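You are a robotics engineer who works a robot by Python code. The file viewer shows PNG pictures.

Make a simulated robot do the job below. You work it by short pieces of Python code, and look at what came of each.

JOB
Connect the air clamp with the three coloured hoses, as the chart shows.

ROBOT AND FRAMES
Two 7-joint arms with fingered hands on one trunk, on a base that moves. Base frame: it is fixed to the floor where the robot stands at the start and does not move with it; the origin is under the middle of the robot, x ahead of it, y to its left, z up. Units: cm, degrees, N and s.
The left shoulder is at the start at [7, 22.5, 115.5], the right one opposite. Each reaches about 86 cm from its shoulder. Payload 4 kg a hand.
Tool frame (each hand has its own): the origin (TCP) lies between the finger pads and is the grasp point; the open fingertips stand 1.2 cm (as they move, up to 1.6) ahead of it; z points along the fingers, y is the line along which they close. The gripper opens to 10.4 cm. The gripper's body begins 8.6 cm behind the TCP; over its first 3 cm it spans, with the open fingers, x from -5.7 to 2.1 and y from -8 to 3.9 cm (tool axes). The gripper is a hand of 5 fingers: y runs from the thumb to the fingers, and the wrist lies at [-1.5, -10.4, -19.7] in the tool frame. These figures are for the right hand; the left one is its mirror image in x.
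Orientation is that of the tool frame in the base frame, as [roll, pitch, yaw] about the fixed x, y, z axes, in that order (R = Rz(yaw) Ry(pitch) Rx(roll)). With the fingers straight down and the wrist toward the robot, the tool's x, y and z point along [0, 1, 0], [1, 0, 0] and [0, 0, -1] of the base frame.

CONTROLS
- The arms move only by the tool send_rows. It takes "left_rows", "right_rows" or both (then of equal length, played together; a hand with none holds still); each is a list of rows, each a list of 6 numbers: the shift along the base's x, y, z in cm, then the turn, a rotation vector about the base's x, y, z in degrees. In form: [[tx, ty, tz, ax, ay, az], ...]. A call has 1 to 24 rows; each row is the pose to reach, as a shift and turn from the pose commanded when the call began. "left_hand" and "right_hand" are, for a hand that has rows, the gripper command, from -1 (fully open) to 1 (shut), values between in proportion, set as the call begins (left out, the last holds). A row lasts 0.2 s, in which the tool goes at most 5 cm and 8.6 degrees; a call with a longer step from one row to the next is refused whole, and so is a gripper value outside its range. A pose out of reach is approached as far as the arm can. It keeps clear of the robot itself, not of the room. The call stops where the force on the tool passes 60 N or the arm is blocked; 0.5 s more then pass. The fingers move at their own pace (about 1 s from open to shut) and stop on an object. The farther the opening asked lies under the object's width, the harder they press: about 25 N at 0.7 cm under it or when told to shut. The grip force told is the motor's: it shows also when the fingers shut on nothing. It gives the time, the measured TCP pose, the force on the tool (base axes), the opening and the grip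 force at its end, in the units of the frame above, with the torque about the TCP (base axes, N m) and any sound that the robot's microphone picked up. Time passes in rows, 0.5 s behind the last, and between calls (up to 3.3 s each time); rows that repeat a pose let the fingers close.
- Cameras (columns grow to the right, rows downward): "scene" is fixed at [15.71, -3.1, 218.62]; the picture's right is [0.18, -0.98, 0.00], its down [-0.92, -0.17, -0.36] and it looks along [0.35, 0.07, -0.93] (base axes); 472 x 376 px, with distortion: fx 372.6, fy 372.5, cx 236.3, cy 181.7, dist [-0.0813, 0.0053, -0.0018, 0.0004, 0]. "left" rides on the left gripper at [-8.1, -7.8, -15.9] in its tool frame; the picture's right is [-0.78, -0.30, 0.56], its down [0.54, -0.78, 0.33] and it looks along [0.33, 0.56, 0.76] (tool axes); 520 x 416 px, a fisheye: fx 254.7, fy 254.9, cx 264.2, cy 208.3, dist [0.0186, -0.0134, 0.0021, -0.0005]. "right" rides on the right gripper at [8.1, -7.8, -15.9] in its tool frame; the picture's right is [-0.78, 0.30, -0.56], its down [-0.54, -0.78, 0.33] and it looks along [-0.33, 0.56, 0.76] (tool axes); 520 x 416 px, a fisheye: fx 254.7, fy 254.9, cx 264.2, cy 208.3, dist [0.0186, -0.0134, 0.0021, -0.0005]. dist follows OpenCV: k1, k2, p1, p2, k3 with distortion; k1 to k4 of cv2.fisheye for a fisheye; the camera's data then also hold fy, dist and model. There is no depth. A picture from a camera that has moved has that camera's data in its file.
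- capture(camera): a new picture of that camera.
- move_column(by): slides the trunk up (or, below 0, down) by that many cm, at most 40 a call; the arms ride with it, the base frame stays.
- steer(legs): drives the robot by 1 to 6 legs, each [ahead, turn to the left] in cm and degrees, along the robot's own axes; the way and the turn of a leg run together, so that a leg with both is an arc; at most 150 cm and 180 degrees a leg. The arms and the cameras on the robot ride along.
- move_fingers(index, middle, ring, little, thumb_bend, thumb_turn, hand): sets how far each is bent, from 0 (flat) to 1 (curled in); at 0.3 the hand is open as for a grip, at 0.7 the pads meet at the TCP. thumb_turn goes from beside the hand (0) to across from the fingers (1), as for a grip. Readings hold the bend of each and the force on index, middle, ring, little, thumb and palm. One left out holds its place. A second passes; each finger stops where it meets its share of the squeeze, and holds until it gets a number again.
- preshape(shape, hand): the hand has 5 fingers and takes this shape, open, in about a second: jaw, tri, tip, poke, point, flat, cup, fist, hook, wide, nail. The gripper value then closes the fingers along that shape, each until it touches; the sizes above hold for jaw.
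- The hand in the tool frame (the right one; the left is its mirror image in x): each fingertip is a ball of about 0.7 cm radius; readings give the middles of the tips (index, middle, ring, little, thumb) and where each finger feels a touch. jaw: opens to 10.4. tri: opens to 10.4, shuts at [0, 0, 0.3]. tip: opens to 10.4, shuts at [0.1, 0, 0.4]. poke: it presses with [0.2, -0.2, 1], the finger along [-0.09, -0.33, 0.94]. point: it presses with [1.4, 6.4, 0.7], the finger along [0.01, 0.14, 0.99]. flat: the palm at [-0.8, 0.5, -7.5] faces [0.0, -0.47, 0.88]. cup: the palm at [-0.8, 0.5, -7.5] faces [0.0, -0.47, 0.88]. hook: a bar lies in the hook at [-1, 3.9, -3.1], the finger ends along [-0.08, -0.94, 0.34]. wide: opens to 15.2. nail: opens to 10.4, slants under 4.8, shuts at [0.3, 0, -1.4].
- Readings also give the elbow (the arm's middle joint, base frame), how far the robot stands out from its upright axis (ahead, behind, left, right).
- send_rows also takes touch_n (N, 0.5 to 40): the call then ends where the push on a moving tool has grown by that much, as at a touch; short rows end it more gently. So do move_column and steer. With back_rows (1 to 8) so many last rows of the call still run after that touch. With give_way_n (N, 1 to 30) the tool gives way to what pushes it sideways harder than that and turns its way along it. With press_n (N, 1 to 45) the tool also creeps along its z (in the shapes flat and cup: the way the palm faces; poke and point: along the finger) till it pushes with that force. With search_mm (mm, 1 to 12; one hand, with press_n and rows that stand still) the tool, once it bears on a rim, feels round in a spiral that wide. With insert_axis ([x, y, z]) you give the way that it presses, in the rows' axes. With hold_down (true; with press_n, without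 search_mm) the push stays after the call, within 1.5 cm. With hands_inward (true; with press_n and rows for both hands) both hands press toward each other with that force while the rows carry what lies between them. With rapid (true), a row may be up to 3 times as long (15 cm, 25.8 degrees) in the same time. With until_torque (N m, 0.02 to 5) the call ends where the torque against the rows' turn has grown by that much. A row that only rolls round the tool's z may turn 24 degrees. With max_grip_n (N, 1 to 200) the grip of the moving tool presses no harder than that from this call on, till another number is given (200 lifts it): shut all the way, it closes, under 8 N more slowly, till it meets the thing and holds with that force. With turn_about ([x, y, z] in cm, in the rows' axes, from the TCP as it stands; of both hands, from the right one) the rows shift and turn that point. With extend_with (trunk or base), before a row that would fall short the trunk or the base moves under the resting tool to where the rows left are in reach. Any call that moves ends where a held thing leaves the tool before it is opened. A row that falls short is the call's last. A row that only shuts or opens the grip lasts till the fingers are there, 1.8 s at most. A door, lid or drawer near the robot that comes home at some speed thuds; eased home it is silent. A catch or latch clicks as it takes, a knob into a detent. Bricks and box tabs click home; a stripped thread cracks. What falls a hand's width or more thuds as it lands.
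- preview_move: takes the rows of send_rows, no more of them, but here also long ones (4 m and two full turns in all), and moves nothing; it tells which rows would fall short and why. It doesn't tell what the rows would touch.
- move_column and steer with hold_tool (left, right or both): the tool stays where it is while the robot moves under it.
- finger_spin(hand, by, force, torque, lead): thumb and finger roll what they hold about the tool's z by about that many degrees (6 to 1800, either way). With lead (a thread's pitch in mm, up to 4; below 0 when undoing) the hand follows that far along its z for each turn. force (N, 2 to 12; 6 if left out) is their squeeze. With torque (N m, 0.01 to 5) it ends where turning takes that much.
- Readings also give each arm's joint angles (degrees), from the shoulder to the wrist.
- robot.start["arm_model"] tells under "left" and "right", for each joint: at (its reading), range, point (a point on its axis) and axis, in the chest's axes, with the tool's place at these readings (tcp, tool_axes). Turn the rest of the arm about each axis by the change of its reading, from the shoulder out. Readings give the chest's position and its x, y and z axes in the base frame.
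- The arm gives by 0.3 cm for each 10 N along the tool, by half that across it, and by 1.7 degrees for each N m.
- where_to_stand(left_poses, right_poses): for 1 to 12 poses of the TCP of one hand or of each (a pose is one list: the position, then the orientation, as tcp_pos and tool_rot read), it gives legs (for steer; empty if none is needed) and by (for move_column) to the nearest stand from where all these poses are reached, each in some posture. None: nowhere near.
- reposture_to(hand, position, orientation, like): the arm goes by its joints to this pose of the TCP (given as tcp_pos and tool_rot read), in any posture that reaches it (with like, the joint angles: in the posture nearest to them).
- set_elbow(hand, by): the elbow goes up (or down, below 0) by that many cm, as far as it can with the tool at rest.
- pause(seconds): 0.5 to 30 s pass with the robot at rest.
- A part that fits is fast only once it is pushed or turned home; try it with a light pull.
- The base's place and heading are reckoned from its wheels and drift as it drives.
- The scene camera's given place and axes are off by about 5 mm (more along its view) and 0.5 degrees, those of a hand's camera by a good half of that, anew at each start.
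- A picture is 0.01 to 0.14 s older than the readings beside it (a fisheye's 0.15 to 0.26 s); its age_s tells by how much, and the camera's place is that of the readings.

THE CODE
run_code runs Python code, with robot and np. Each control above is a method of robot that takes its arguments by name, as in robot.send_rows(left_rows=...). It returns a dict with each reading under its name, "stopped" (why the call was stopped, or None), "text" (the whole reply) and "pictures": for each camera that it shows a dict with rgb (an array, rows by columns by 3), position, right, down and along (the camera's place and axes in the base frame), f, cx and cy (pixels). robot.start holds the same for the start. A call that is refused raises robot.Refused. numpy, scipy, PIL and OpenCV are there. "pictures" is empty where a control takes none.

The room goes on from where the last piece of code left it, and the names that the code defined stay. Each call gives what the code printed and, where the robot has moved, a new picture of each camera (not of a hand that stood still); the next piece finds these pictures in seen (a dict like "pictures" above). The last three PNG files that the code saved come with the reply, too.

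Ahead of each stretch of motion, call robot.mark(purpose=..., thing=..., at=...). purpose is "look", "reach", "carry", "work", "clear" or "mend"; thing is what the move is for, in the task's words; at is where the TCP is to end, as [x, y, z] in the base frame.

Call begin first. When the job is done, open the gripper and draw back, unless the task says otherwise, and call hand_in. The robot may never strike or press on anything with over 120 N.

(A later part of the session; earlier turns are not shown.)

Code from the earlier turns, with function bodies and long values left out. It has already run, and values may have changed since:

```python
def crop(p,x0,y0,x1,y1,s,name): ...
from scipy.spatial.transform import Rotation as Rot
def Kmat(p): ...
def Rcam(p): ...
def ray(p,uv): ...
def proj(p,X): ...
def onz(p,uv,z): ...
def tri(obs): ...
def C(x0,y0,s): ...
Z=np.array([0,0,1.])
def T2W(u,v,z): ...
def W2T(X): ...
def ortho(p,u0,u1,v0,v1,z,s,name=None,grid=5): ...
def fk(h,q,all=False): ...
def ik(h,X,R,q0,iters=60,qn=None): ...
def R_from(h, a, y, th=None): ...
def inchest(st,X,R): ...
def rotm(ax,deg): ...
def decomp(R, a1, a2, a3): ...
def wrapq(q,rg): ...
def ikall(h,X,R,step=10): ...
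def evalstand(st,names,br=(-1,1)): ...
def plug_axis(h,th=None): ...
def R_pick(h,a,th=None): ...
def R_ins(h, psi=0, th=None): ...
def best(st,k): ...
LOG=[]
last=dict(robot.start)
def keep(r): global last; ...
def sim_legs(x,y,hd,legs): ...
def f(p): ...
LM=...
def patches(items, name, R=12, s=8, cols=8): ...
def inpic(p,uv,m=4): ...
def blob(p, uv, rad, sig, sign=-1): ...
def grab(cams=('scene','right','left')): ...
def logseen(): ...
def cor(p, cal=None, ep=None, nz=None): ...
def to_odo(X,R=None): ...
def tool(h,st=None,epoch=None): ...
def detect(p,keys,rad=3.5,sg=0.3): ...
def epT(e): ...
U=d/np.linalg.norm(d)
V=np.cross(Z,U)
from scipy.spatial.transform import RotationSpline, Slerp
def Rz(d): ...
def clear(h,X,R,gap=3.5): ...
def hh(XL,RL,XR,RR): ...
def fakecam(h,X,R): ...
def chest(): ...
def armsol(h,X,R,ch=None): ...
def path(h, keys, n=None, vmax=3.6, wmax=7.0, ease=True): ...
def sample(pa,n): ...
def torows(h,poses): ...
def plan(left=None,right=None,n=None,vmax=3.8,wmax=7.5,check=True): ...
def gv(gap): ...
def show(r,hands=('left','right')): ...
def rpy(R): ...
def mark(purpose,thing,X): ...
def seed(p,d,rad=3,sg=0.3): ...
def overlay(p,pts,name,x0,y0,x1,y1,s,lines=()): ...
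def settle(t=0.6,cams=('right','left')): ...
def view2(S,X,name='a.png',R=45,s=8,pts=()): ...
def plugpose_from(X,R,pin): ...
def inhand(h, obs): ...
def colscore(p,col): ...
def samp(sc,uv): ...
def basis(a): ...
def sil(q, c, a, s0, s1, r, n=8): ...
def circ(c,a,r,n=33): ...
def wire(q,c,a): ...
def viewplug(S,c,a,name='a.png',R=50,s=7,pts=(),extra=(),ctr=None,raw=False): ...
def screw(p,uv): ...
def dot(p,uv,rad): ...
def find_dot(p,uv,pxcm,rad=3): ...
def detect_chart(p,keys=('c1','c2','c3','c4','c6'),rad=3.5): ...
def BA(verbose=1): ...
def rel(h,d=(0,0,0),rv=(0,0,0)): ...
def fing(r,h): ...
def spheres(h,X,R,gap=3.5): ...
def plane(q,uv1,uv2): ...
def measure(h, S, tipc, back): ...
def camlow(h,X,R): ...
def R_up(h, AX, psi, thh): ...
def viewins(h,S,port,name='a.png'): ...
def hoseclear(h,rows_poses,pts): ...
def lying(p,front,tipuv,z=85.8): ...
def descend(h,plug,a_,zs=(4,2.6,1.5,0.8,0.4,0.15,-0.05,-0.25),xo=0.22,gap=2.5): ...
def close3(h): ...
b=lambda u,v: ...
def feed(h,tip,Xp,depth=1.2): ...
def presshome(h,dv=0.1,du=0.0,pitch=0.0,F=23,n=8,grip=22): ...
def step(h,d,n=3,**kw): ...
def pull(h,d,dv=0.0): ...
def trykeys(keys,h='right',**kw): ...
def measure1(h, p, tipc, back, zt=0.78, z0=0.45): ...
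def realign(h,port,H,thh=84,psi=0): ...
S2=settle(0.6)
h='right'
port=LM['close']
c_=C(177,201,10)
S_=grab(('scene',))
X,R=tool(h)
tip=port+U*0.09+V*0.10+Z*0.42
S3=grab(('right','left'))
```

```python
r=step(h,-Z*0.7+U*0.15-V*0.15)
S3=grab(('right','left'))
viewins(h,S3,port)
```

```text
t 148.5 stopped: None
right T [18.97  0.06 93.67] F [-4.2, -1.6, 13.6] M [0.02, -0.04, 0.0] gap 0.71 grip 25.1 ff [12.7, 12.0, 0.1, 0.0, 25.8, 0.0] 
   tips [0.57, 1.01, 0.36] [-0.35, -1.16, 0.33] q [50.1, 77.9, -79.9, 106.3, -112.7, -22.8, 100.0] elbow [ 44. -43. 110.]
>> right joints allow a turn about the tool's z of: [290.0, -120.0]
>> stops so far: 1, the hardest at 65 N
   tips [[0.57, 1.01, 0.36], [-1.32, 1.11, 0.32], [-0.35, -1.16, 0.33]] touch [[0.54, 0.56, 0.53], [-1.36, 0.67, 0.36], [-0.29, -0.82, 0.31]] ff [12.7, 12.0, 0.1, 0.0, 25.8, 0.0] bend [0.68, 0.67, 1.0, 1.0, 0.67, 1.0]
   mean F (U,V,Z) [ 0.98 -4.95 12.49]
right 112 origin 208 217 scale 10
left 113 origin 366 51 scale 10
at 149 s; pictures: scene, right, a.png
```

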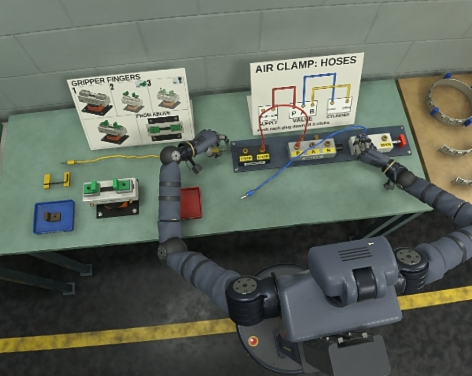

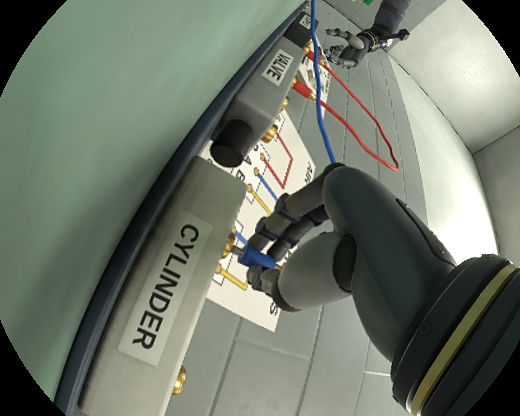

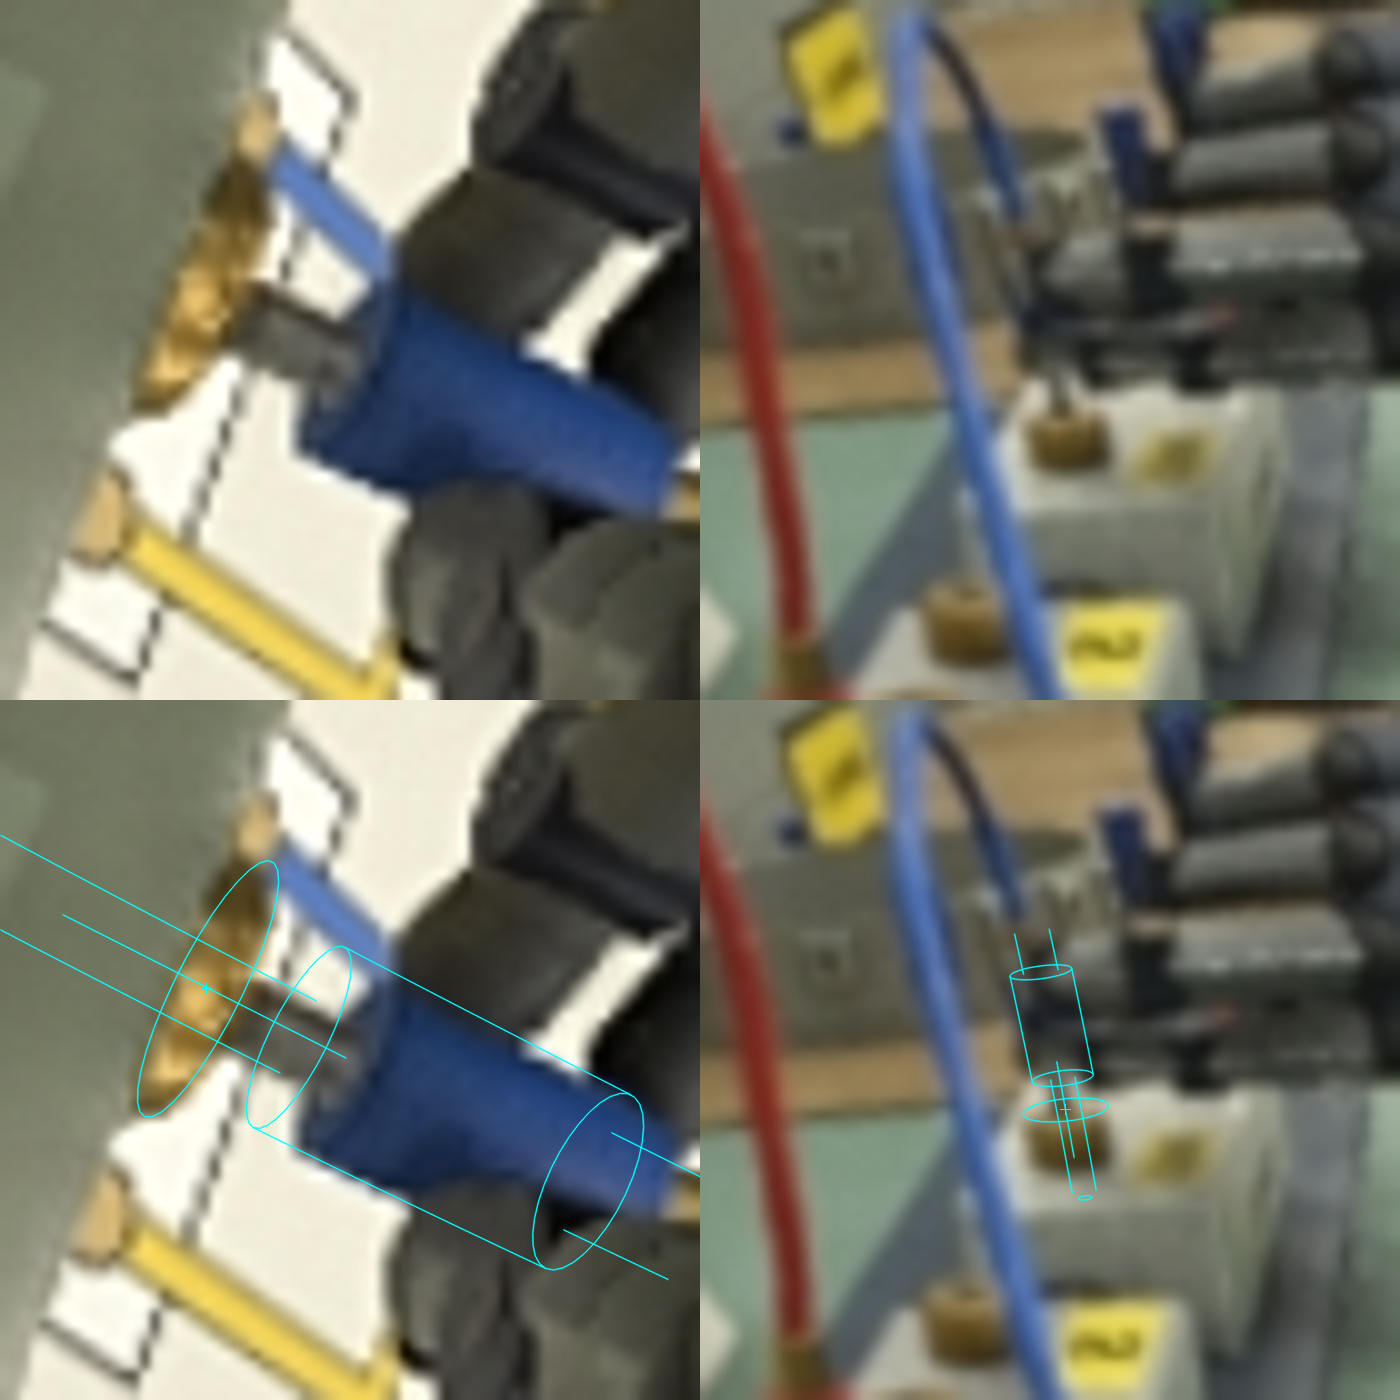

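```python
r=step(h,-Z*0.8+U*0.05-V*0.12)
S3=grab(('right','left'))
viewins(h,S3,port)
```

```text
t 149.6 stopped: None
right T [18.94 -0.11 92.84] F [-2.6, -1.4, 13.4] M [0.13, -0.06, -0.01] gap 0.69 grip 25.1 ff [12.6, 11.4, 0.1, 0.0, 25.1, 0.0] 
   tips [0.57, 1.01, 0.36] [-0.53, -1.25, 0.24] q [49.3, 77.3, -80.2, 105.6, -112.7, -23.9, 99.5] elbow [ 44. -43. 110.]
>> right joints allow a turn about the tool's z of: [290.0, -120.0]
>> stops so far: 1, the hardest at 65 N
   tips [[0.57, 1.01, 0.36], [-1.0, 1.15, 0.25], [-0.53, -1.25, 0.24]] touch [[0.53, 0.53, 0.5], [-1.14, 0.74, 0.4], [-0.49, -0.87, 0.42]] ff [12.6, 11.4, 0.1, 0.0, 25.1, 0.0] bend [0.68, 0.67, 1.0, 1.0, 0.66, 1.0]
   mean F (U,V,Z) [ 1.1  -3.24 14.12]
right 114 origin 215 223 scale 10
left 115 origin 366 51 scale 10
at 150 s; pictures: scene, right, a.png
```

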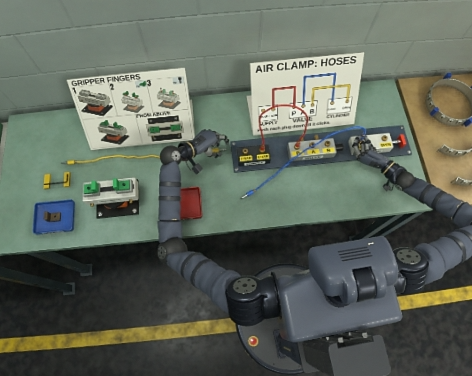

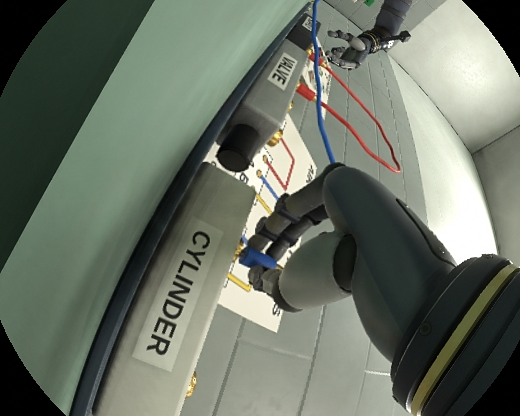

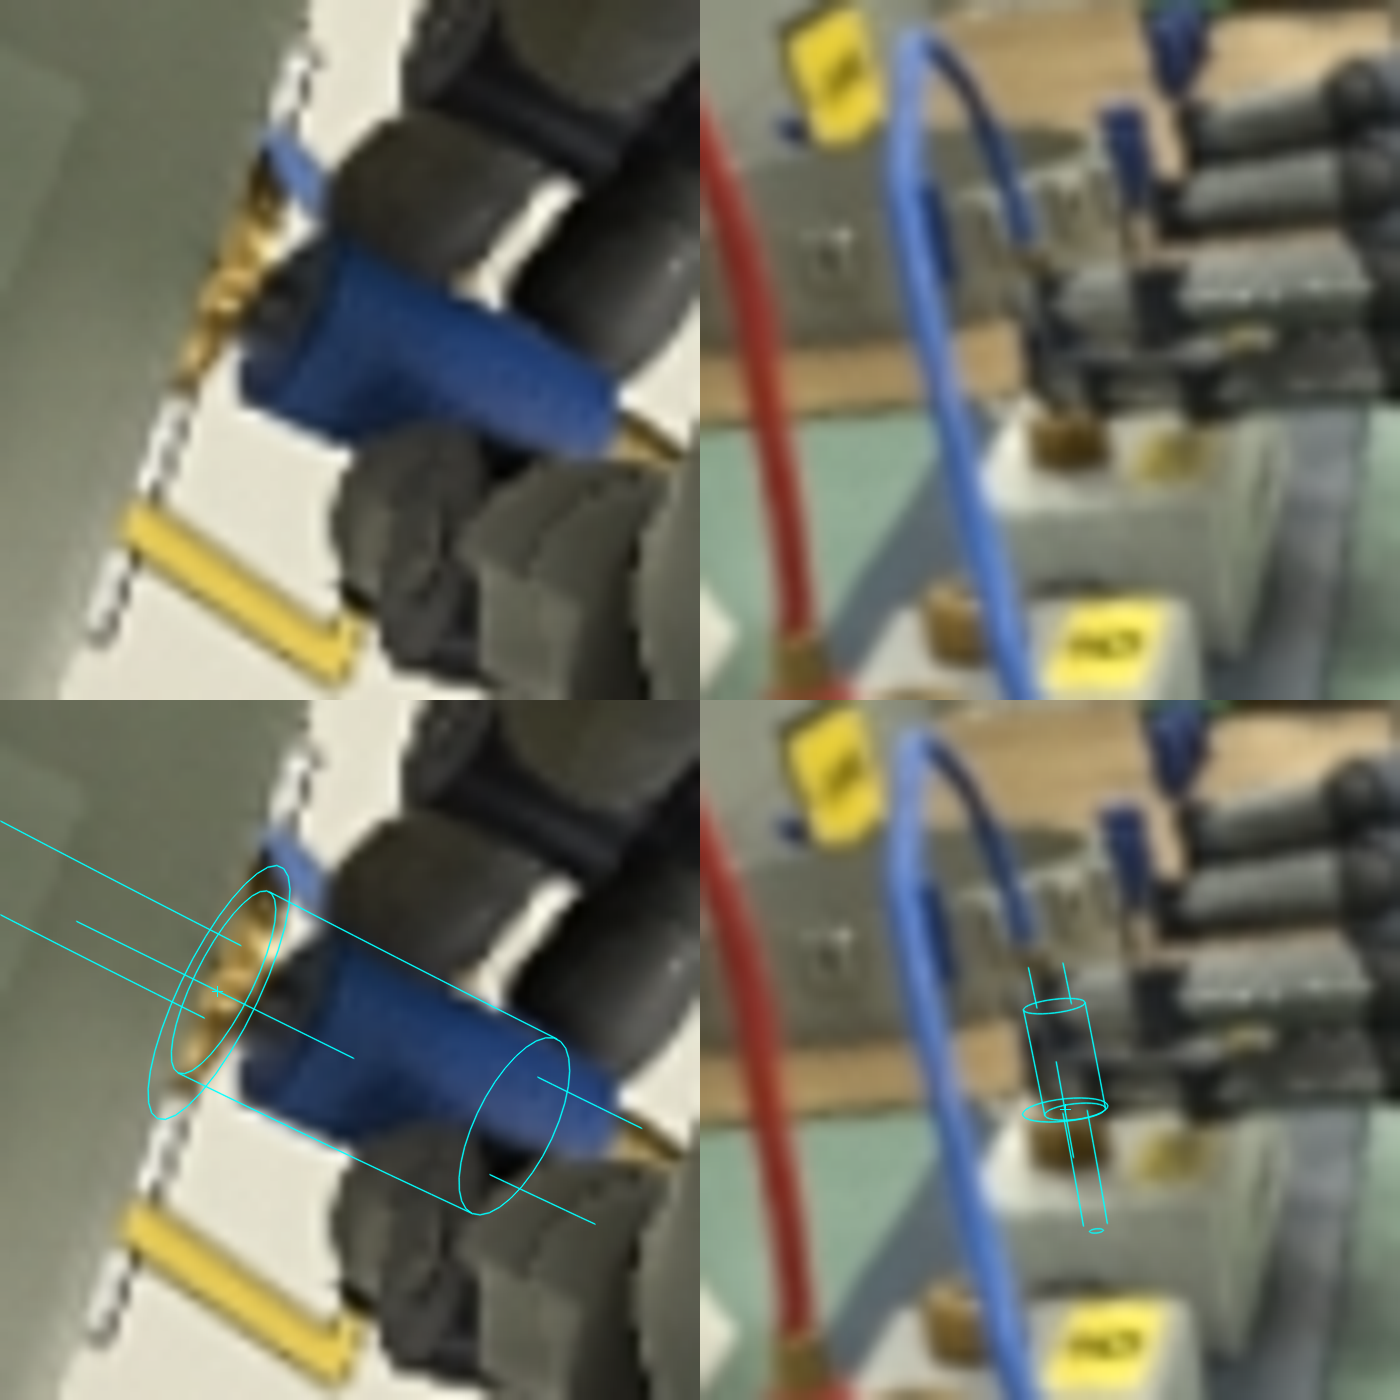

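```python
X,R=tool(h); print('camlow',camlow(h,X,R),'pitch',np.degrees(np.arccos(-R[2,2])),'cam',W2T(cor(S3['right'])['position']), R.T@Z)
for i in (105,108,110,112,114):
    X_,R_=tool(h,LOG[i]['st']); print(i,W2T(X_),round(camlow(h,X_,R_),2),np.degrees(np.arccos(-R_[2,2])).round(1),W2T(cor(LOG[i])['position']),LOG[i]['st']['right_ft_torque'])
for p in LOG:
    if p['cam']=='right' and p['id']<105:
        X_,R_=tool(h,p['st'],p['epoch']); c_=camlow(h,X_,R_)
        if c_<86.5: print(p['id'],W2T(X_),round(c_,2),np.degrees(np.arccos(-R_[2,2])).round(1),W2T(cor(p)['position']),p['st']['right_ft_force'],p['st']['right_ft_torque'])
```

```text
camlow 83.73149149891753 pitch 85.30027576925562 cam [ 26.21 -16.4   86.  ] [-1.    0.04 -0.08]
105 [19.01  0.37 96.36] 87.64 84.3 [ 26.31 -16.09  89.76] [0.02, -0.01, -0.03]
108 [18.97  0.02 94.66] 85.94 84.3 [ 26.23 -16.36  88.21] [0.01, 0.01, -0.01]
110 [19.01  0.15 94.14] 85.18 84.9 [ 26.16 -16.31  87.24] [-0.08, -0.02, -0.06]
112 [18.97  0.06 93.67] 84.62 85.2 [ 26.31 -16.25  86.82] [0.02, -0.04, 0.0]
114 [18.94 -0.11 92.84] 83.73 85.3 [ 26.21 -16.4   86.  ] [0.13, -0.06, -0.01]
53 [-19.61  -0.08  93.79] 86.33 82.1 [-11.83 -16.66  88.26] [-1.8, -1.7, 4.5] [-0.01, 0.01, -0.01]
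55 [-19.53  -0.18  92.56] 84.92 82.6 [-11.88 -16.9   86.98] [-2.4, -0.9, 14.0] [-0.01, -0.02, 0.01]
57 [-19.54  -0.19  92.59] 85.25 81.8 [-11.72 -16.98  87.34] [-1.7, -2.6, 4.9] [-0.05, -0.02, -0.03]
59 [-19.46  -0.33  92.91] 85.78 81.3 [-11.64 -17.07  87.74] [-5.3, -1.5, -3.9] [-0.05, 0.04, -0.02]
74 [-6.07 -0.83 92.41] 84.58 82.7 [  1.86 -17.27  86.47] [-9.9, -4.7, 15.1] [0.09, -0.04, 0.0]
78 [-5.96  0.32 93.91] 85.6 83.8 [  1.6  -16.12  87.63] [-0.2, 0.8, 0.0] [-0.01, 0.0, 0.04]
80 [-5.8   1.15 92.32] 83.97 84.0 [  1.82 -15.33  86.23] [10.5, 2.2, 16.0] [0.09, 0.18, 0.02]
86 [-5.9   0.18 93.9 ] 85.65 83.7 [  1.72 -16.28  87.82] [1.1, 0.1, 13.4] [0.05, 0.0, 0.02]
88 [-5.89  0.29 93.39] 85.15 83.7 [  1.65 -16.24  87.22] [3.1, -0.9, 15.4] [0.06, 0.0, 0.02]
90 [-5.97  0.13 92.83] 84.48 83.9 [  1.74 -16.18  86.72] [2.7, -1.6, 18.5] [0.08, -0.01, 0.03]
92 [-5.63  0.19 93.44] 85.63 82.4 [  1.81 -16.48  87.44] [4.1, 3.1, 0.0] [-0.03, 0.05, -0.01]
94 [-5.84  0.23 93.47] 85.75 82.2 [  1.74 -16.38  87.72] [3.2, 0.1, -2.2] [-0.11, 0.0, -0.05]
95 [-5.65  0.33 93.79] 86.09 82.1 [  1.83 -16.49  88.11] [2.8, 0.4, -3.9] [-0.02, 0.02, 0.01]
96 [-5.79  0.14 93.83] 86.13 82.1 [  1.91 -16.61  88.33] [0.2, 0.2, -0.6] [-0.02, 0.0, 0.04]
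at 150 s; pictures: none, as the robot has not moved
```

```python
def step2(h,d,rv,n=3,**kw):
    r=keep(robot.send_rows(**{h+'_rows':[rel(h,np.array(d)*min(1,(i+1)/n),np.array(rv)*min(1,(i+1)/n)) for i in range(n+2)]},**kw)); show(r,[h]); fing(r,h)
    F=np.array(r.get(h+'_mean force')); print('   mean F (U,V,Z)',np.array([F@U,F@V,F[2]]),'camlow',camlow(h,*tool(h))); return r
r=step2(h,-Z*0.75+U*0.03-V*0.03,-U*3.2)
S3=grab(('right','left'))
viewins(h,S3,port)
```

```text
t 151.0 stopped: None
right T [18.87 -0.23 92.3 ] F [-3.1, -1.8, 13.4] M [0.07, -0.09, 0.01] gap 0.62 grip 24.9 ff [11.3, 11.4, 0.0, 0.0, 22.5, 0.0] 
   tips [0.57, 1.01, 0.36] [-0.53, -1.25, 0.24] q [50.5, 77.7, -80.7, 105.9, -113.8, -20.8, 103.0] elbow [ 44. -43. 110.]
>> right joints allow a turn about the tool's z of: [290.0, -180.0]
>> heard: snap
>> stops so far: 1, the hardest at 65 N
   tips [[0.57, 1.01, 0.36], [-1.0, 1.15, 0.25], [-0.53, -1.25, 0.24]] touch [[0.45, 0.58, 0.59], [-0.99, 0.69, 0.42], [-0.5, -0.91, 0.44]] ff [11.3, 11.4, 0.0, 0.0, 22.5, 0.0] bend [0.68, 0.67, 1.0, 1.0, 0.66, 1.0]
   mean F (U,V,Z) [ 0.34 -3.25 14.95] camlow 84.27188357405572
right 116 origin 222 226 scale 10
left 117 origin 366 51 scale 10
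at 151 s; pictures: scene, right, a.png
```

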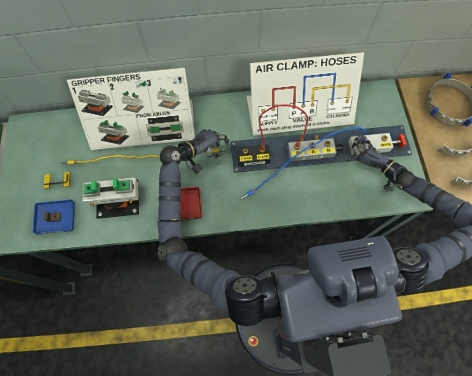

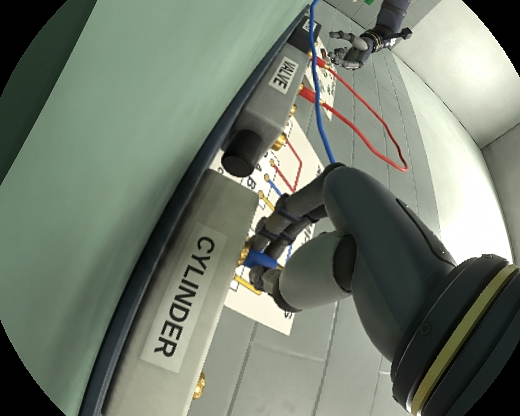

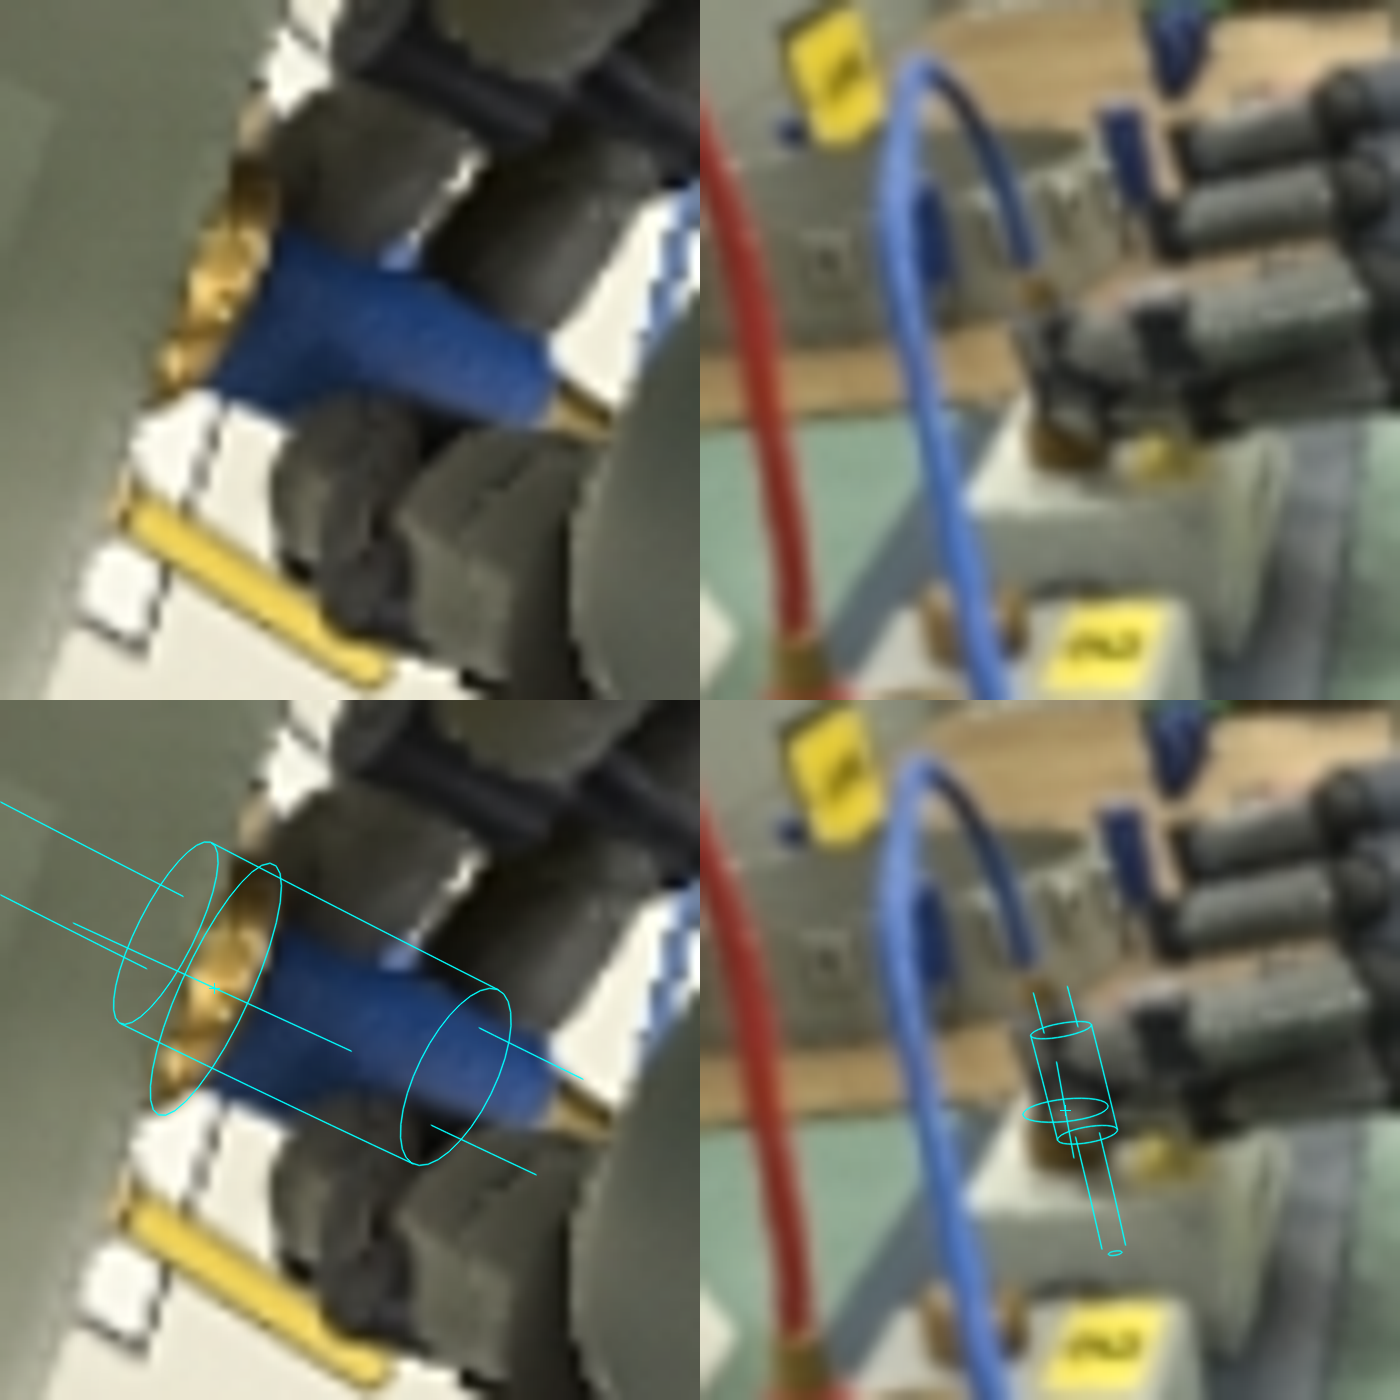

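```python
X,R=tool(h); mark('work','blue hose plug in CLOSE: light pull',X+Z*1.0)
r=pull(h,2.35,0.1)
S3=grab(('right',))
viewins(h,S3,port)
```

```text
t 152.5 stopped: None
right T [19.06 -0.18 93.18] F [-5.9, -0.8, -6.7] M [-0.04, 0.03, 0.03] gap 0.59 grip 24.9 ff [12.3, 10.1, 0.0, 0.0, 19.6, 0.0] 
   tips [0.57, 1.01, 0.36] [0.27, -1.08, 0.3] q [52.0, 79.3, -80.2, 108.1, -113.7, -17.3, 104.6] elbow [ 44. -44. 111.]
>> right joints allow a turn about the tool's z of: [290.0, -180.0]
>> stops so far: 1, the hardest at 65 N
   tips [[0.57, 1.01, 0.36], [-1.05, 0.97, 0.37], [0.27, -1.08, 0.3]] touch [[0.57, 0.53, 0.59], [-0.67, 0.72, 0.75], [0.19, -0.52, 0.48]] ff [12.3, 10.1, 0.0, 0.0, 19.6, 0.0] bend [0.68, 0.69, 1.0, 1.0, 0.68, 1.0]
   mean F (U,V,Z) [-1.16 -4.63 -8.  ]
right 118 origin 212 220 scale 10
at 153 s; pictures: scene, right, a.png
```

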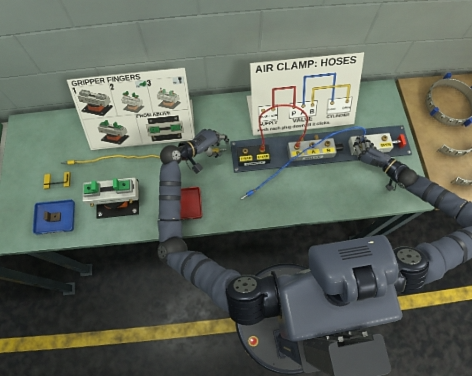

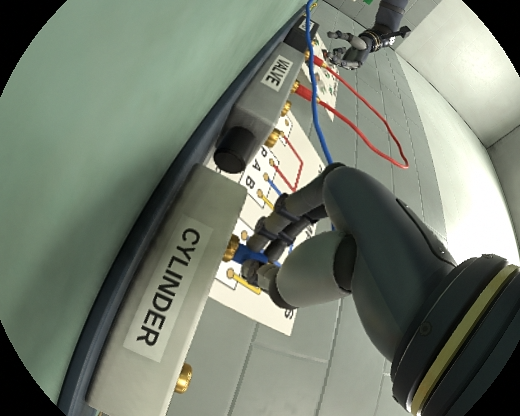

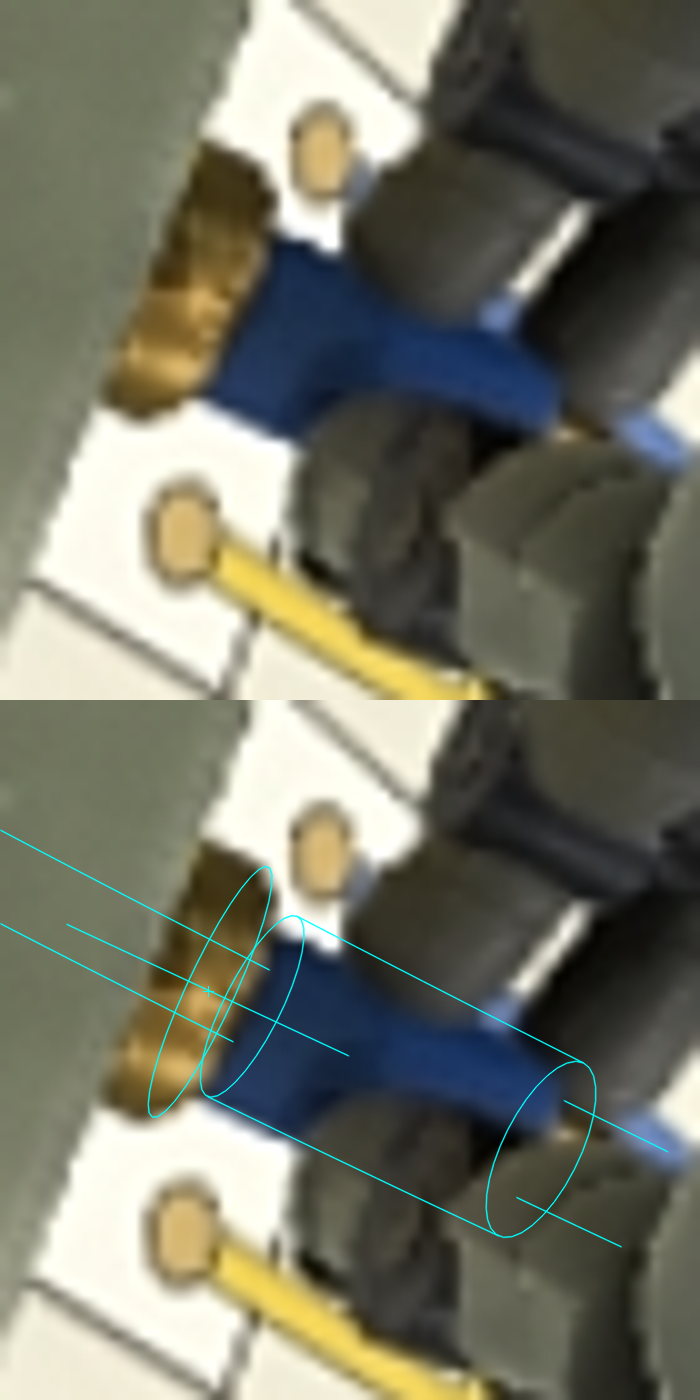

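```python
S4=grab(('scene','left'))
ortho(cor(S4['scene']),-45,35,-30,15,85.8,14,'a.png')
crop(S4['left'],0,0,520,416,2,'b.png')
```

```text
at 153 s; pictures: a.png, b.png
```

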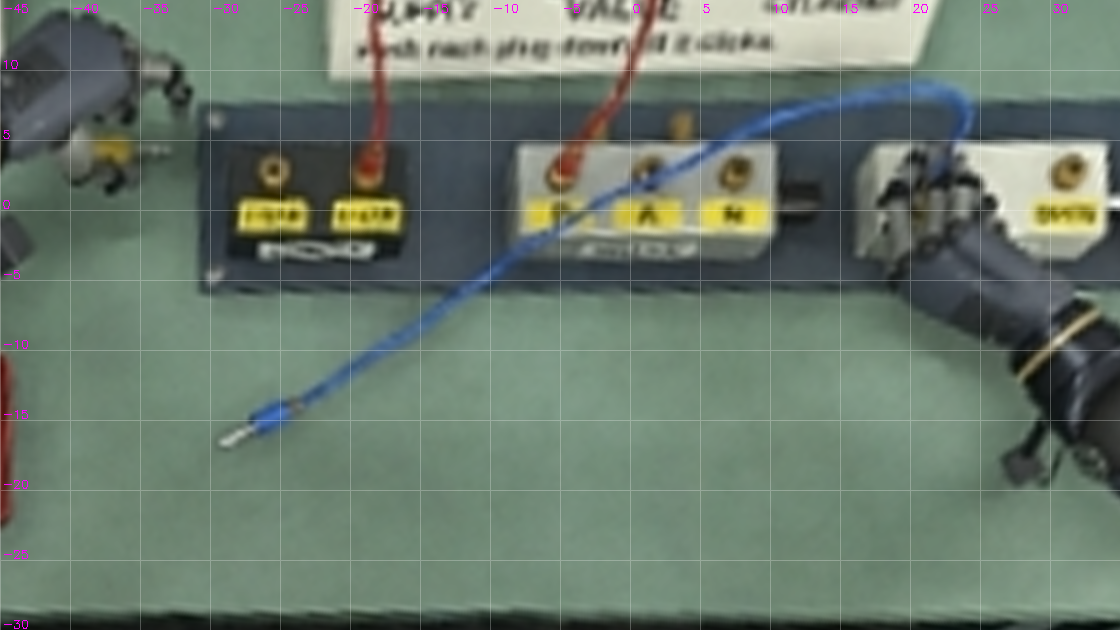

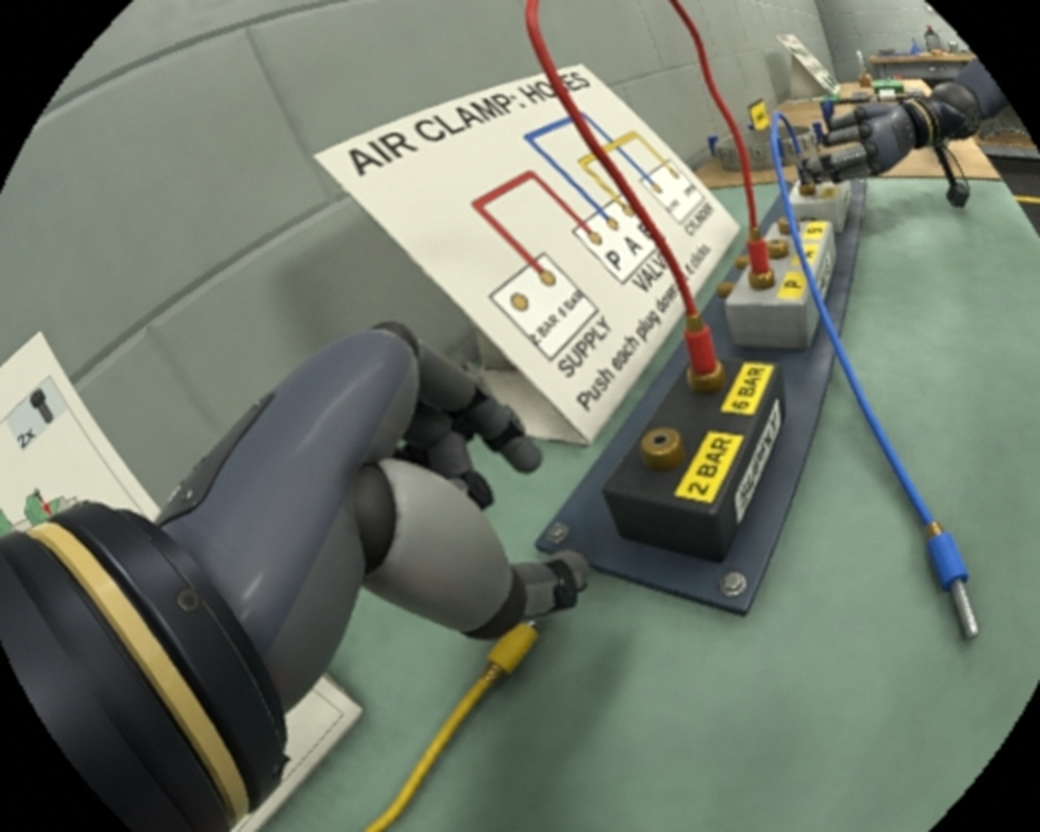

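```python
view2(S4,T2W(-26.5,-15,85.8),R=40,s=9)
# hose 3D from colour masks
def hosepts(p,col):
    im=np.asarray(p['rgb']).astype(float); r_,g_,b_=im[...,0],im[...,1],im[...,2]
    m={'blue':(b_>r_+55)&(b_>g_+25),'yellow':(r_>b_+60)&(g_>b_+50),'red':(r_>g_+50)&(r_>b_+50)}[col]
    return m
for uv in [(778,118),(783,170),(797,240),(820,305),(850,380),(890,455),(925,515)]:
    o,d=ray(cor(S4['left']),(uv[0]/2,uv[1]/2))
    m=hosepts(S4['scene'],'blue'); ys,xs=np.nonzero(m); P2=np.c_[xs,ys]
    ts=np.arange(15,80,0.2); Xs=o+ts[:,None]*d; Ts=W2T(Xs); ok=(Ts[:,2]>85)&(Ts[:,1]<4)
    pr=proj(cor(S4['scene']),Xs); dd=np.linalg.norm(pr[:,None]-P2[None],axis=2).min(1); dd[~ok]=99
    good=dd<max(dd.min()+0.3,0.8); print(uv,Ts[good][[0,-1]].round(1).tolist(),dd.min().round(2))
```

```text
scene 119 origin 207 153 scale 9
left 120 origin 433 247 scale 9
(778, 118) [[3.4, -1.3, 101.4], [16.8, 1.6, 99.6]] 0.07
(783, 170) [[2.1, -1.0, 97.0], [21.5, 3.5, 92.4]] 0.26
(797, 240) [[3.5, -0.9, 90.0], [5.3, -0.4, 89.3]] 7.09
(820, 305) [[-10.0, -5.0, 90.4], [-9.4, -4.9, 90.1]] 1.0
(850, 380) [[-14.1, -7.6, 87.2], [-13.4, -7.5, 86.8]] 0.45
(890, 455) [[-20.0, -10.9, 86.7], [-18.3, -10.8, 85.2]] 1.3
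(925, 515) [[-22.9, -13.4, 85.6], [-22.4, -13.4, 85.0]] 2.0
at 153 s; pictures: a.png
```

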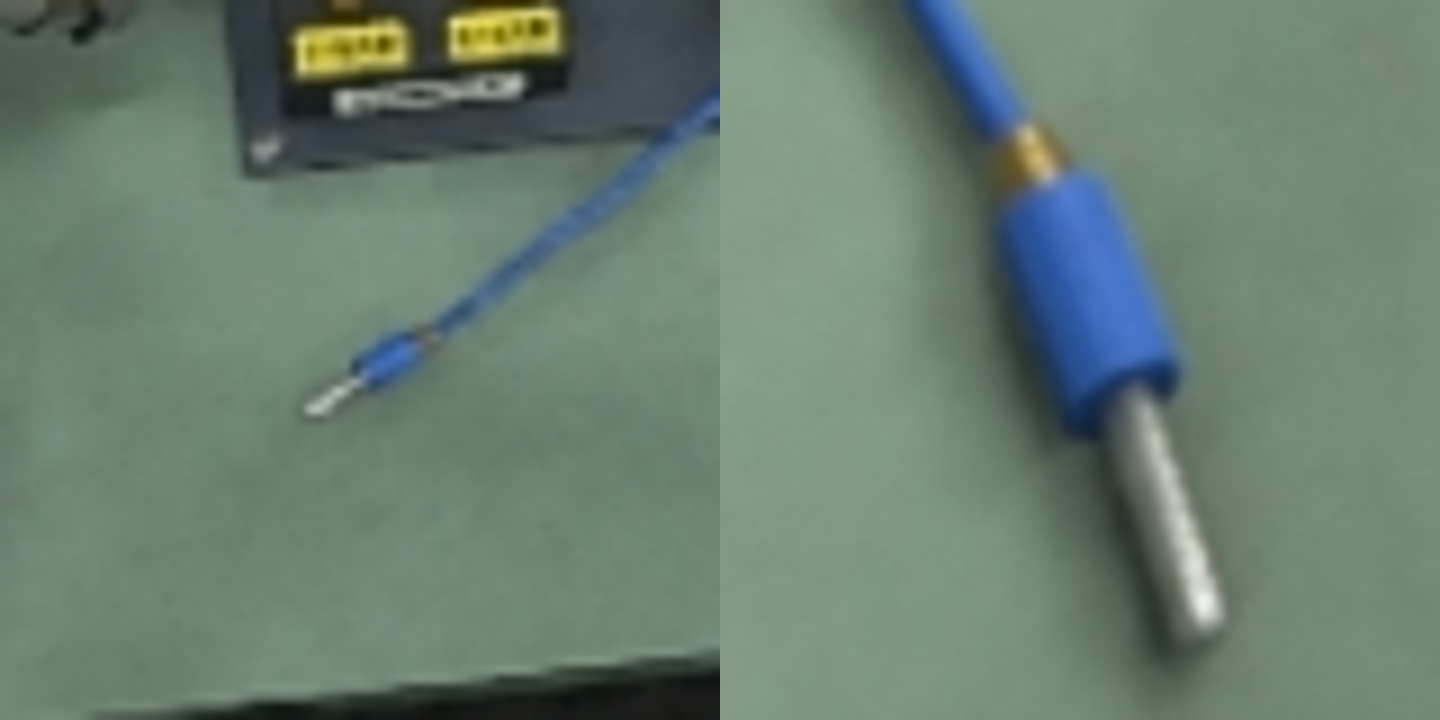

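```python
it=detect(S4['left'],['2bar','sFL','sBL'])+detect_chart(S4['left'],('c1','c2','c3','c4','c6'))
print([(i[2],(np.array(i[3][0])-i[3][1]).round(1)) for i in it])
BA(1)
cl=C(433,247,9); cs=C(207,153,9)
pl,al=lying(S4['left'],cl(406,400),cl(483,636))
ps,as_=lying(S4['scene'],cs(360,380),cs(303,413))
print(tri([(cor(S4['left']),cl(406,400)),(cor(S4['scene']),cs(360,380))]))
h='right'
plug=pl; a_=al
Rg=R_pick(h,a_,85); Xg=plug-Rg@np.array([0.2,-0.06,0.42])
print(armsol(h,Xg+Z*5,Rg),armsol(h,Xg,Rg))
X,R=tool(h)
sl=Slerp([0,1],Rot.from_matrix([R,Rg]))
print(np.degrees(Rot.from_matrix(Rg@R.T).magnitude()))
```

```text
[('120 2bar', array([0. , 0.6])), ('120 sFL', array([1.1, 0.1])), ('120 sBL', array([ 0.4, -0.2])), ('120 c1', array([0.2, 0.3])), ('120 c2', array([-0.1,  0. ])), ('120 c3', array([-0.2, -0.1])), ('120 c4', array([0.1, 0.2]))]
ep [ 0.5  -0.42 -0.72]
105 right 2 rms 0.12 max 0.17 c6 [ 0.02 -0.02  0.    0.05  0.05  0.01]
106 left 3 rms 0.14 max 0.21 c2 [-0.03 -0.03  0.02  0.03 -0.06 -0.02]
120 left 7 rms 0.22 max 0.56 sFL [-0.01 -0.02  0.01  0.01 -0.    0.01]
nipple 2.88 centre [-25.6  -14.88  85.8 ] dir [-0.9  -0.44]
nipple 2.79 centre [-25.74 -14.97  85.8 ] dir [-0.9  -0.43]
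(array([61.46,  0.97, 85.89]), array([ 0.06,  0.07,  0.19, -0.3 ]))
(30, array([ 78.,   7., -87., 104.,  45., -80.,  77.]), array([ 14., -19., 108.]), array([-18., -23., 111.])) (30, array([ 71.,   7., -88., 102.,  37., -78.,  76.]), array([ 14., -20., 104.]), array([-18., -23., 106.]))
101.80524019151318
at 153 s; pictures: none, as the robot has not moved
```

```python
bluepts=[(19,0.5,95),(18,1.5,100),(10,0,102),(3,-1.3,99),(-4,-3,94),(-10,-5,90.4),(-14,-7.6,87.2),(-20,-11,86),(-23,-13.5,85.8)]
plug=(pl*0.65+ps*0.35); Xg=plug-Rg@np.array([0.2,-0.06,0.42])
X,R=tool(h); sl=Slerp([0,1],Rot.from_matrix([R,Rg])); Rs=lambda f:sl(f).as_matrix()
keys=[(X-V*3.0+Z*1.0,R),(T2W(16,-9,96.5),Rs(0.15)),(T2W(3,-14.5,97),Rs(0.5)),(T2W(-15,-16.5,95),Rs(0.88)),(Xg+Z*5.0,Rg)]
rows,ok=trykeys(keys)
ps_=sample(path(h,keys,vmax=3.8,wmax=7.5),len(rows['right_rows']))
print(ok,hoseclear(h,ps_,bluepts)); print([round(camlow(h,*p),1) for p in ps_])
print(robot.preview_move(**rows)['text'])
```

```text
right clear {'table': (1.1, 14), 'valve': (3.4, 2), 'cyl': (1.7, 0)}
n 18 hand-hand 11.1
right hand would fall short: row 7, 8, 9, 10, 11, 12, 13, 14, 15 (row 7: joint 4 at its end (1 is at the shoulder); short by 3.3 cm and 7.0 degrees; another posture of the arm reaches the last pose; with extend_with the robot looks for a place from which the rows are in reach)
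False [1.8 4.1 6.8 8.7 9.6 9.7 9.7 9.5 9.6 9.8 9.8 9.8 9.4 8.6 7.2 5.6 4.8 4.8]
[np.float64(86.3), np.float64(87.9), np.float64(90.7), np.float64(92.9), np.float64(94.8), np.float64(96.8), np.float64(98.7), np.float64(100.5), np.float64(102.3), np.float64(103.9), np.float64(105.4), np.float64(106.6), np.float64(107.8), np.float64(108.7), np.float64(108.6), np.float64(108.0), np.float64(107.4), np.float64(107.2)]
right hand would fall short: row 7, 8, 9, 10, 11, 12, 13, 14, 15 (row 7: joint 4 at its end (1 is at the shoulder); short by 3.3 cm and 7.0 degrees; another posture of the arm reaches the last pose; with extend_with the robot looks for a place from which the rows are in reach)
right fingertips at the last pose, as now bent (base frame): [[62.3, 1.2, 91.2], [63.4, 0.1, 91.2], [63.8, -2.4, 98.0], [64.6, -3.3, 98.3], [61.1, -0.4, 91.3]]
at 153 s; pictures: scene
```

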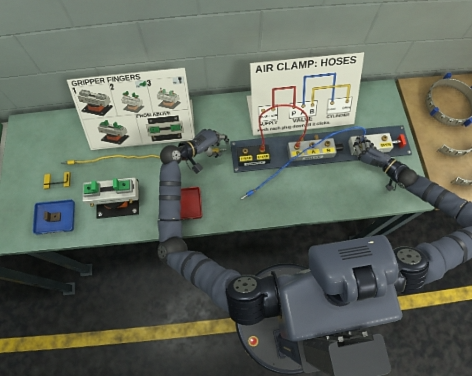

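```python
am=robot.start['arm_model']['right']
print([(j['range']) for j in am['joints']] if 'joints' in am else am.keys())
c,Rb=chest(); SH={'right':c+Rb@np.array(am['joints'][1]['point']) if 'joints' in am else None}
print(W2T(SH['right']))
def wrist(h,X,R): return X+R@np.array([-1.5 if h=='right' else 1.5,-10.4,-19.7])
print([round(np.linalg.norm(wrist(h,*p)-SH[h]),1) for p in ps_])
print(np.linalg.norm(wrist(h,X,R)-SH[h]),last['right_joint angles'])
```

```text
dict_keys(['at', 'range', 'point', 'axis', 'slides', 'tcp', 'tool_axes'])
Traceback (most recent call last):
  File "code94", line 4, in <module>
    print(W2T(SH['right']))
          ~~~^^^^^^^^^^^^^
  File "code3", line 6, in W2T
    def W2T(X): X=np.array(X)-O; return np.stack([X@U,X@V,X@Z],-1)
                  ~~~~~~~~~~~^~
TypeError: unsupported operand type(s) for -: 'NoneType' and 'float'
at 153 s; pictures: none, as the robot has not moved
```

```python
print(am['range'],am['point'])
def shoulder(h,ch=None):
    c,Rb=chest() if ch is None else ch; return c+Rb@np.array(robot.start['arm_model'][h]['point'][1])
def wrist(h,X,R): return X+R@np.array([-1.5 if h=='right' else 1.5,-10.4,-19.7])
print(W2T(shoulder('right')),W2T(shoulder('left')))
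print([round(float(np.linalg.norm(wrist(h,*p)-shoulder(h))),1) for p in ps_])
print(np.linalg.norm(wrist(h,X,R)-shoulder(h)),last['right_joint angles'])
```

```text
[[-66.0, 170.0], [-23.0, 147.0], [-147.0, 147.0], [2.0, 144.0], [-164.0, 164.0], [-115.0, 115.0], [-172.0, 172.0]] [[6.98, -15.49, 0.01], [6.98, -22.49, 0.01], [8.37, -30.27, 5.97], [13.49, -47.84, 20.21], [22.83, -44.05, 21.21], [40.88, -33.19, 20.68], [44.19, -33.18, 16.29]]
[ 12.6  -52.04 115.33] [-32.32 -54.76 115.34]
[39.4, 36.0, 31.6, 28.1, 25.4, 23.3, 22.0, 21.6, 22.0, 23.0, 24.8, 27.1, 29.9, 32.9, 36.0, 39.1, 41.5, 42.7]
40.78014684126685 [52.0, 79.3, -80.2, 108.1, -113.7, -17.3, 104.6]
at 153 s; pictures: none, as the robot has not moved
```

```python
rng=np.random.default_rng(0)
def evalkeys(h,keys,pts,n=20):
    pa=path(h,keys,vmax=3.8,wmax=7.5); ps=sample(pa,n)
    wd=min(np.linalg.norm(wrist(h,*p)-shoulder(h)) for p in ps)
    hc=hoseclear(h,ps[2:],pts).min()
    return pa[1][-1],wd,hc
res=[]
for i in range(500):
    k1=(T2W(rng.uniform(15,20),rng.uniform(-9,-5),rng.uniform(96,101)),Rs(rng.uniform(0.1,0.45)))
    k2=(T2W(rng.uniform(0,8),rng.uniform(-11,-5),rng.uniform(97,106)),Rs(rng.uniform(0.5,0.9)))
    k3=(T2W(rng.uniform(-18,-12),rng.uniform(-14,-10),rng.uniform(94,100)),Rs(rng.uniform(0.9,1)))
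    keys=[(X-V*2.5+Z*1.0,R),k1,k2,k3,(Xg+Z*5.0,Rg)]
    c_,wd,hc=evalkeys(h,keys,bluepts); res.append((c_+max(0,29.5-wd)*2+max(0,2.8-hc)*3,c_,wd,hc,keys))
res.sort(key=lambda t:t[0])
for t in res[:5]:
    print(np.round(t[:4],1),[W2T(k[0]).round(1).tolist() for k in t[4][1:4]])
    rows,ok=trykeys(t[4]); print(ok)
```

```text
[18.3 16.8 28.7  3. ] [[16.5, -5.7, 99.3], [4.8, -6.2, 102.0], [-15.8, -12.3, 95.8]]
right clear {'table': (1.2, 14), 'valve': (3.4, 2), 'cyl': (1.7, 0)}
n 19 hand-hand 11.1
every row is in reach
True
[18.5 18.5 29.6  3.4] [[18.8, -5.4, 101.0], [1.1, -6.4, 104.3], [-16.0, -11.1, 98.6]]
right clear {'table': (1.1, 14), 'valve': (3.3, 2), 'cyl': (1.7, 0)}
n 21 hand-hand 11.1
every row is in reach
True
[18.7 18.6 29.5  3.3] [[19.3, -5.6, 99.2], [6.3, -8.0, 98.5], [-13.9, -11.0, 94.7]]
right clear {'table': (1.2, 14), 'valve': (3.3, 2), 'cyl': (1.7, 0), 'supply': (5.7, 1)}
n 21 hand-hand 11.1
every row is in reach
True
[18.7 17.7 29.   3.7] [[19.7, -6.4, 100.4], [8.0, -6.0, 103.5], [-12.6, -10.7, 96.1]]
right clear {'table': (1.2, 14), 'valve': (3.3, 2), 'cyl': (1.7, 0)}
n 20 hand-hand 11.1
every row is in reach
True
[18.8 18.5 29.3  3.4] [[16.6, -5.6, 100.2], [3.9, -7.6, 100.9], [-17.5, -10.8, 97.5]]
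right clear {'table': (1.2, 14), 'valve': (3.4, 2), 'cyl': (1.7, 0)}
n 21 hand-hand 11.1
every row is in reach
True
at 153 s; pictures: scene
```

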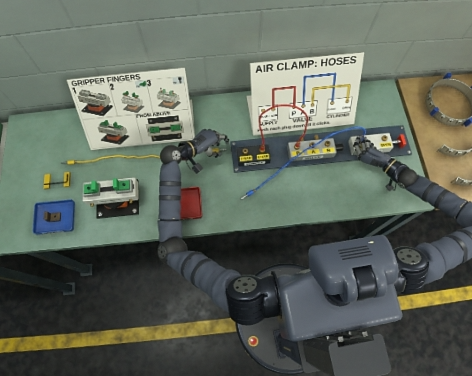

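```python
redpts=[(-5.9,0.4,92),(-5.9,0.4,95),(-4,1,101),(-1.5,2,108),(-4,4,114),(-12,5,116),(-19,3,110),(-19.4,1,100),(-19.4,0.3,92)]
best=res[3][4]
print(hoseclear(h,sample(path(h,best,vmax=3.8,wmax=7.5),20),redpts).min())
X,R=tool(h); mark('clear','blue hose plug in CLOSE',X-V*3+Z*1.5)
r=keep(robot.send_rows(right_rows=[[0]*6],right_hand=gv(3.0))); show(r,[h])
X,R=tool(h); keys=[(X-V*2.8+Z*0.8,R)]+best[1:]
rows,ok=trykeys(keys)
if ok:
    mark('reach','free plug of the blue hose',Xg)
    r=keep(robot.send_rows(**rows)); show(r,[h])
    S5=settle(0.6); view2(S5,plug+a_*1.2)
```

```text
5.1
t 154.3 stopped: None
right T [19.03 -0.13 93.16] F [-1.0, 0.2, 0.0] M [-0.03, 0.01, 0.03] gap 3.02 grip 0.0 ff [0.0, 0.0, 0.0, 0.1, 0.0, 0.0] 
   tips [0.85, 2.18, 0.48] [0.01, -2.35, 0.31] q [52.0, 79.3, -80.2, 108.0, -113.8, -17.3, 104.7] elbow [ 44. -43. 111.]
>> right joints allow a turn about the tool's z of: [290.0, -180.0]
>> stops so far: 1, the hardest at 65 N
right clear {'table': (0.9, 14), 'plate': (5.8, 0), 'valve': (3.2, 2), 'cyl': (1.5, 0)}
n 20 hand-hand 11.0
every row is in reach
t 159.2 stopped: None
right T [-25.35 -14.63  91.42] F [0.4, -0.8, 0.5] M [-0.01, 0.01, 0.0] gap 3.01 grip 0.0 ff [0.1, 0.0, 0.1, 0.1, 0.0, 0.0] 
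   tips [0.84, 2.12, 0.38] [0.01, -2.35, 0.31] q [56.7, 1.6, -65.4, 103.6, 28.2, -95.0, 57.5] elbow [ 10. -25.  98.]
>> right joints allow a turn about the tool's z of: [100.0, -160.0]
>> stops so far: 1, the hardest at 65 N
right 121 origin 171 216 scale 8
left 122 origin 432 244 scale 8
at 160 s; pictures: scene, right, a.png
```

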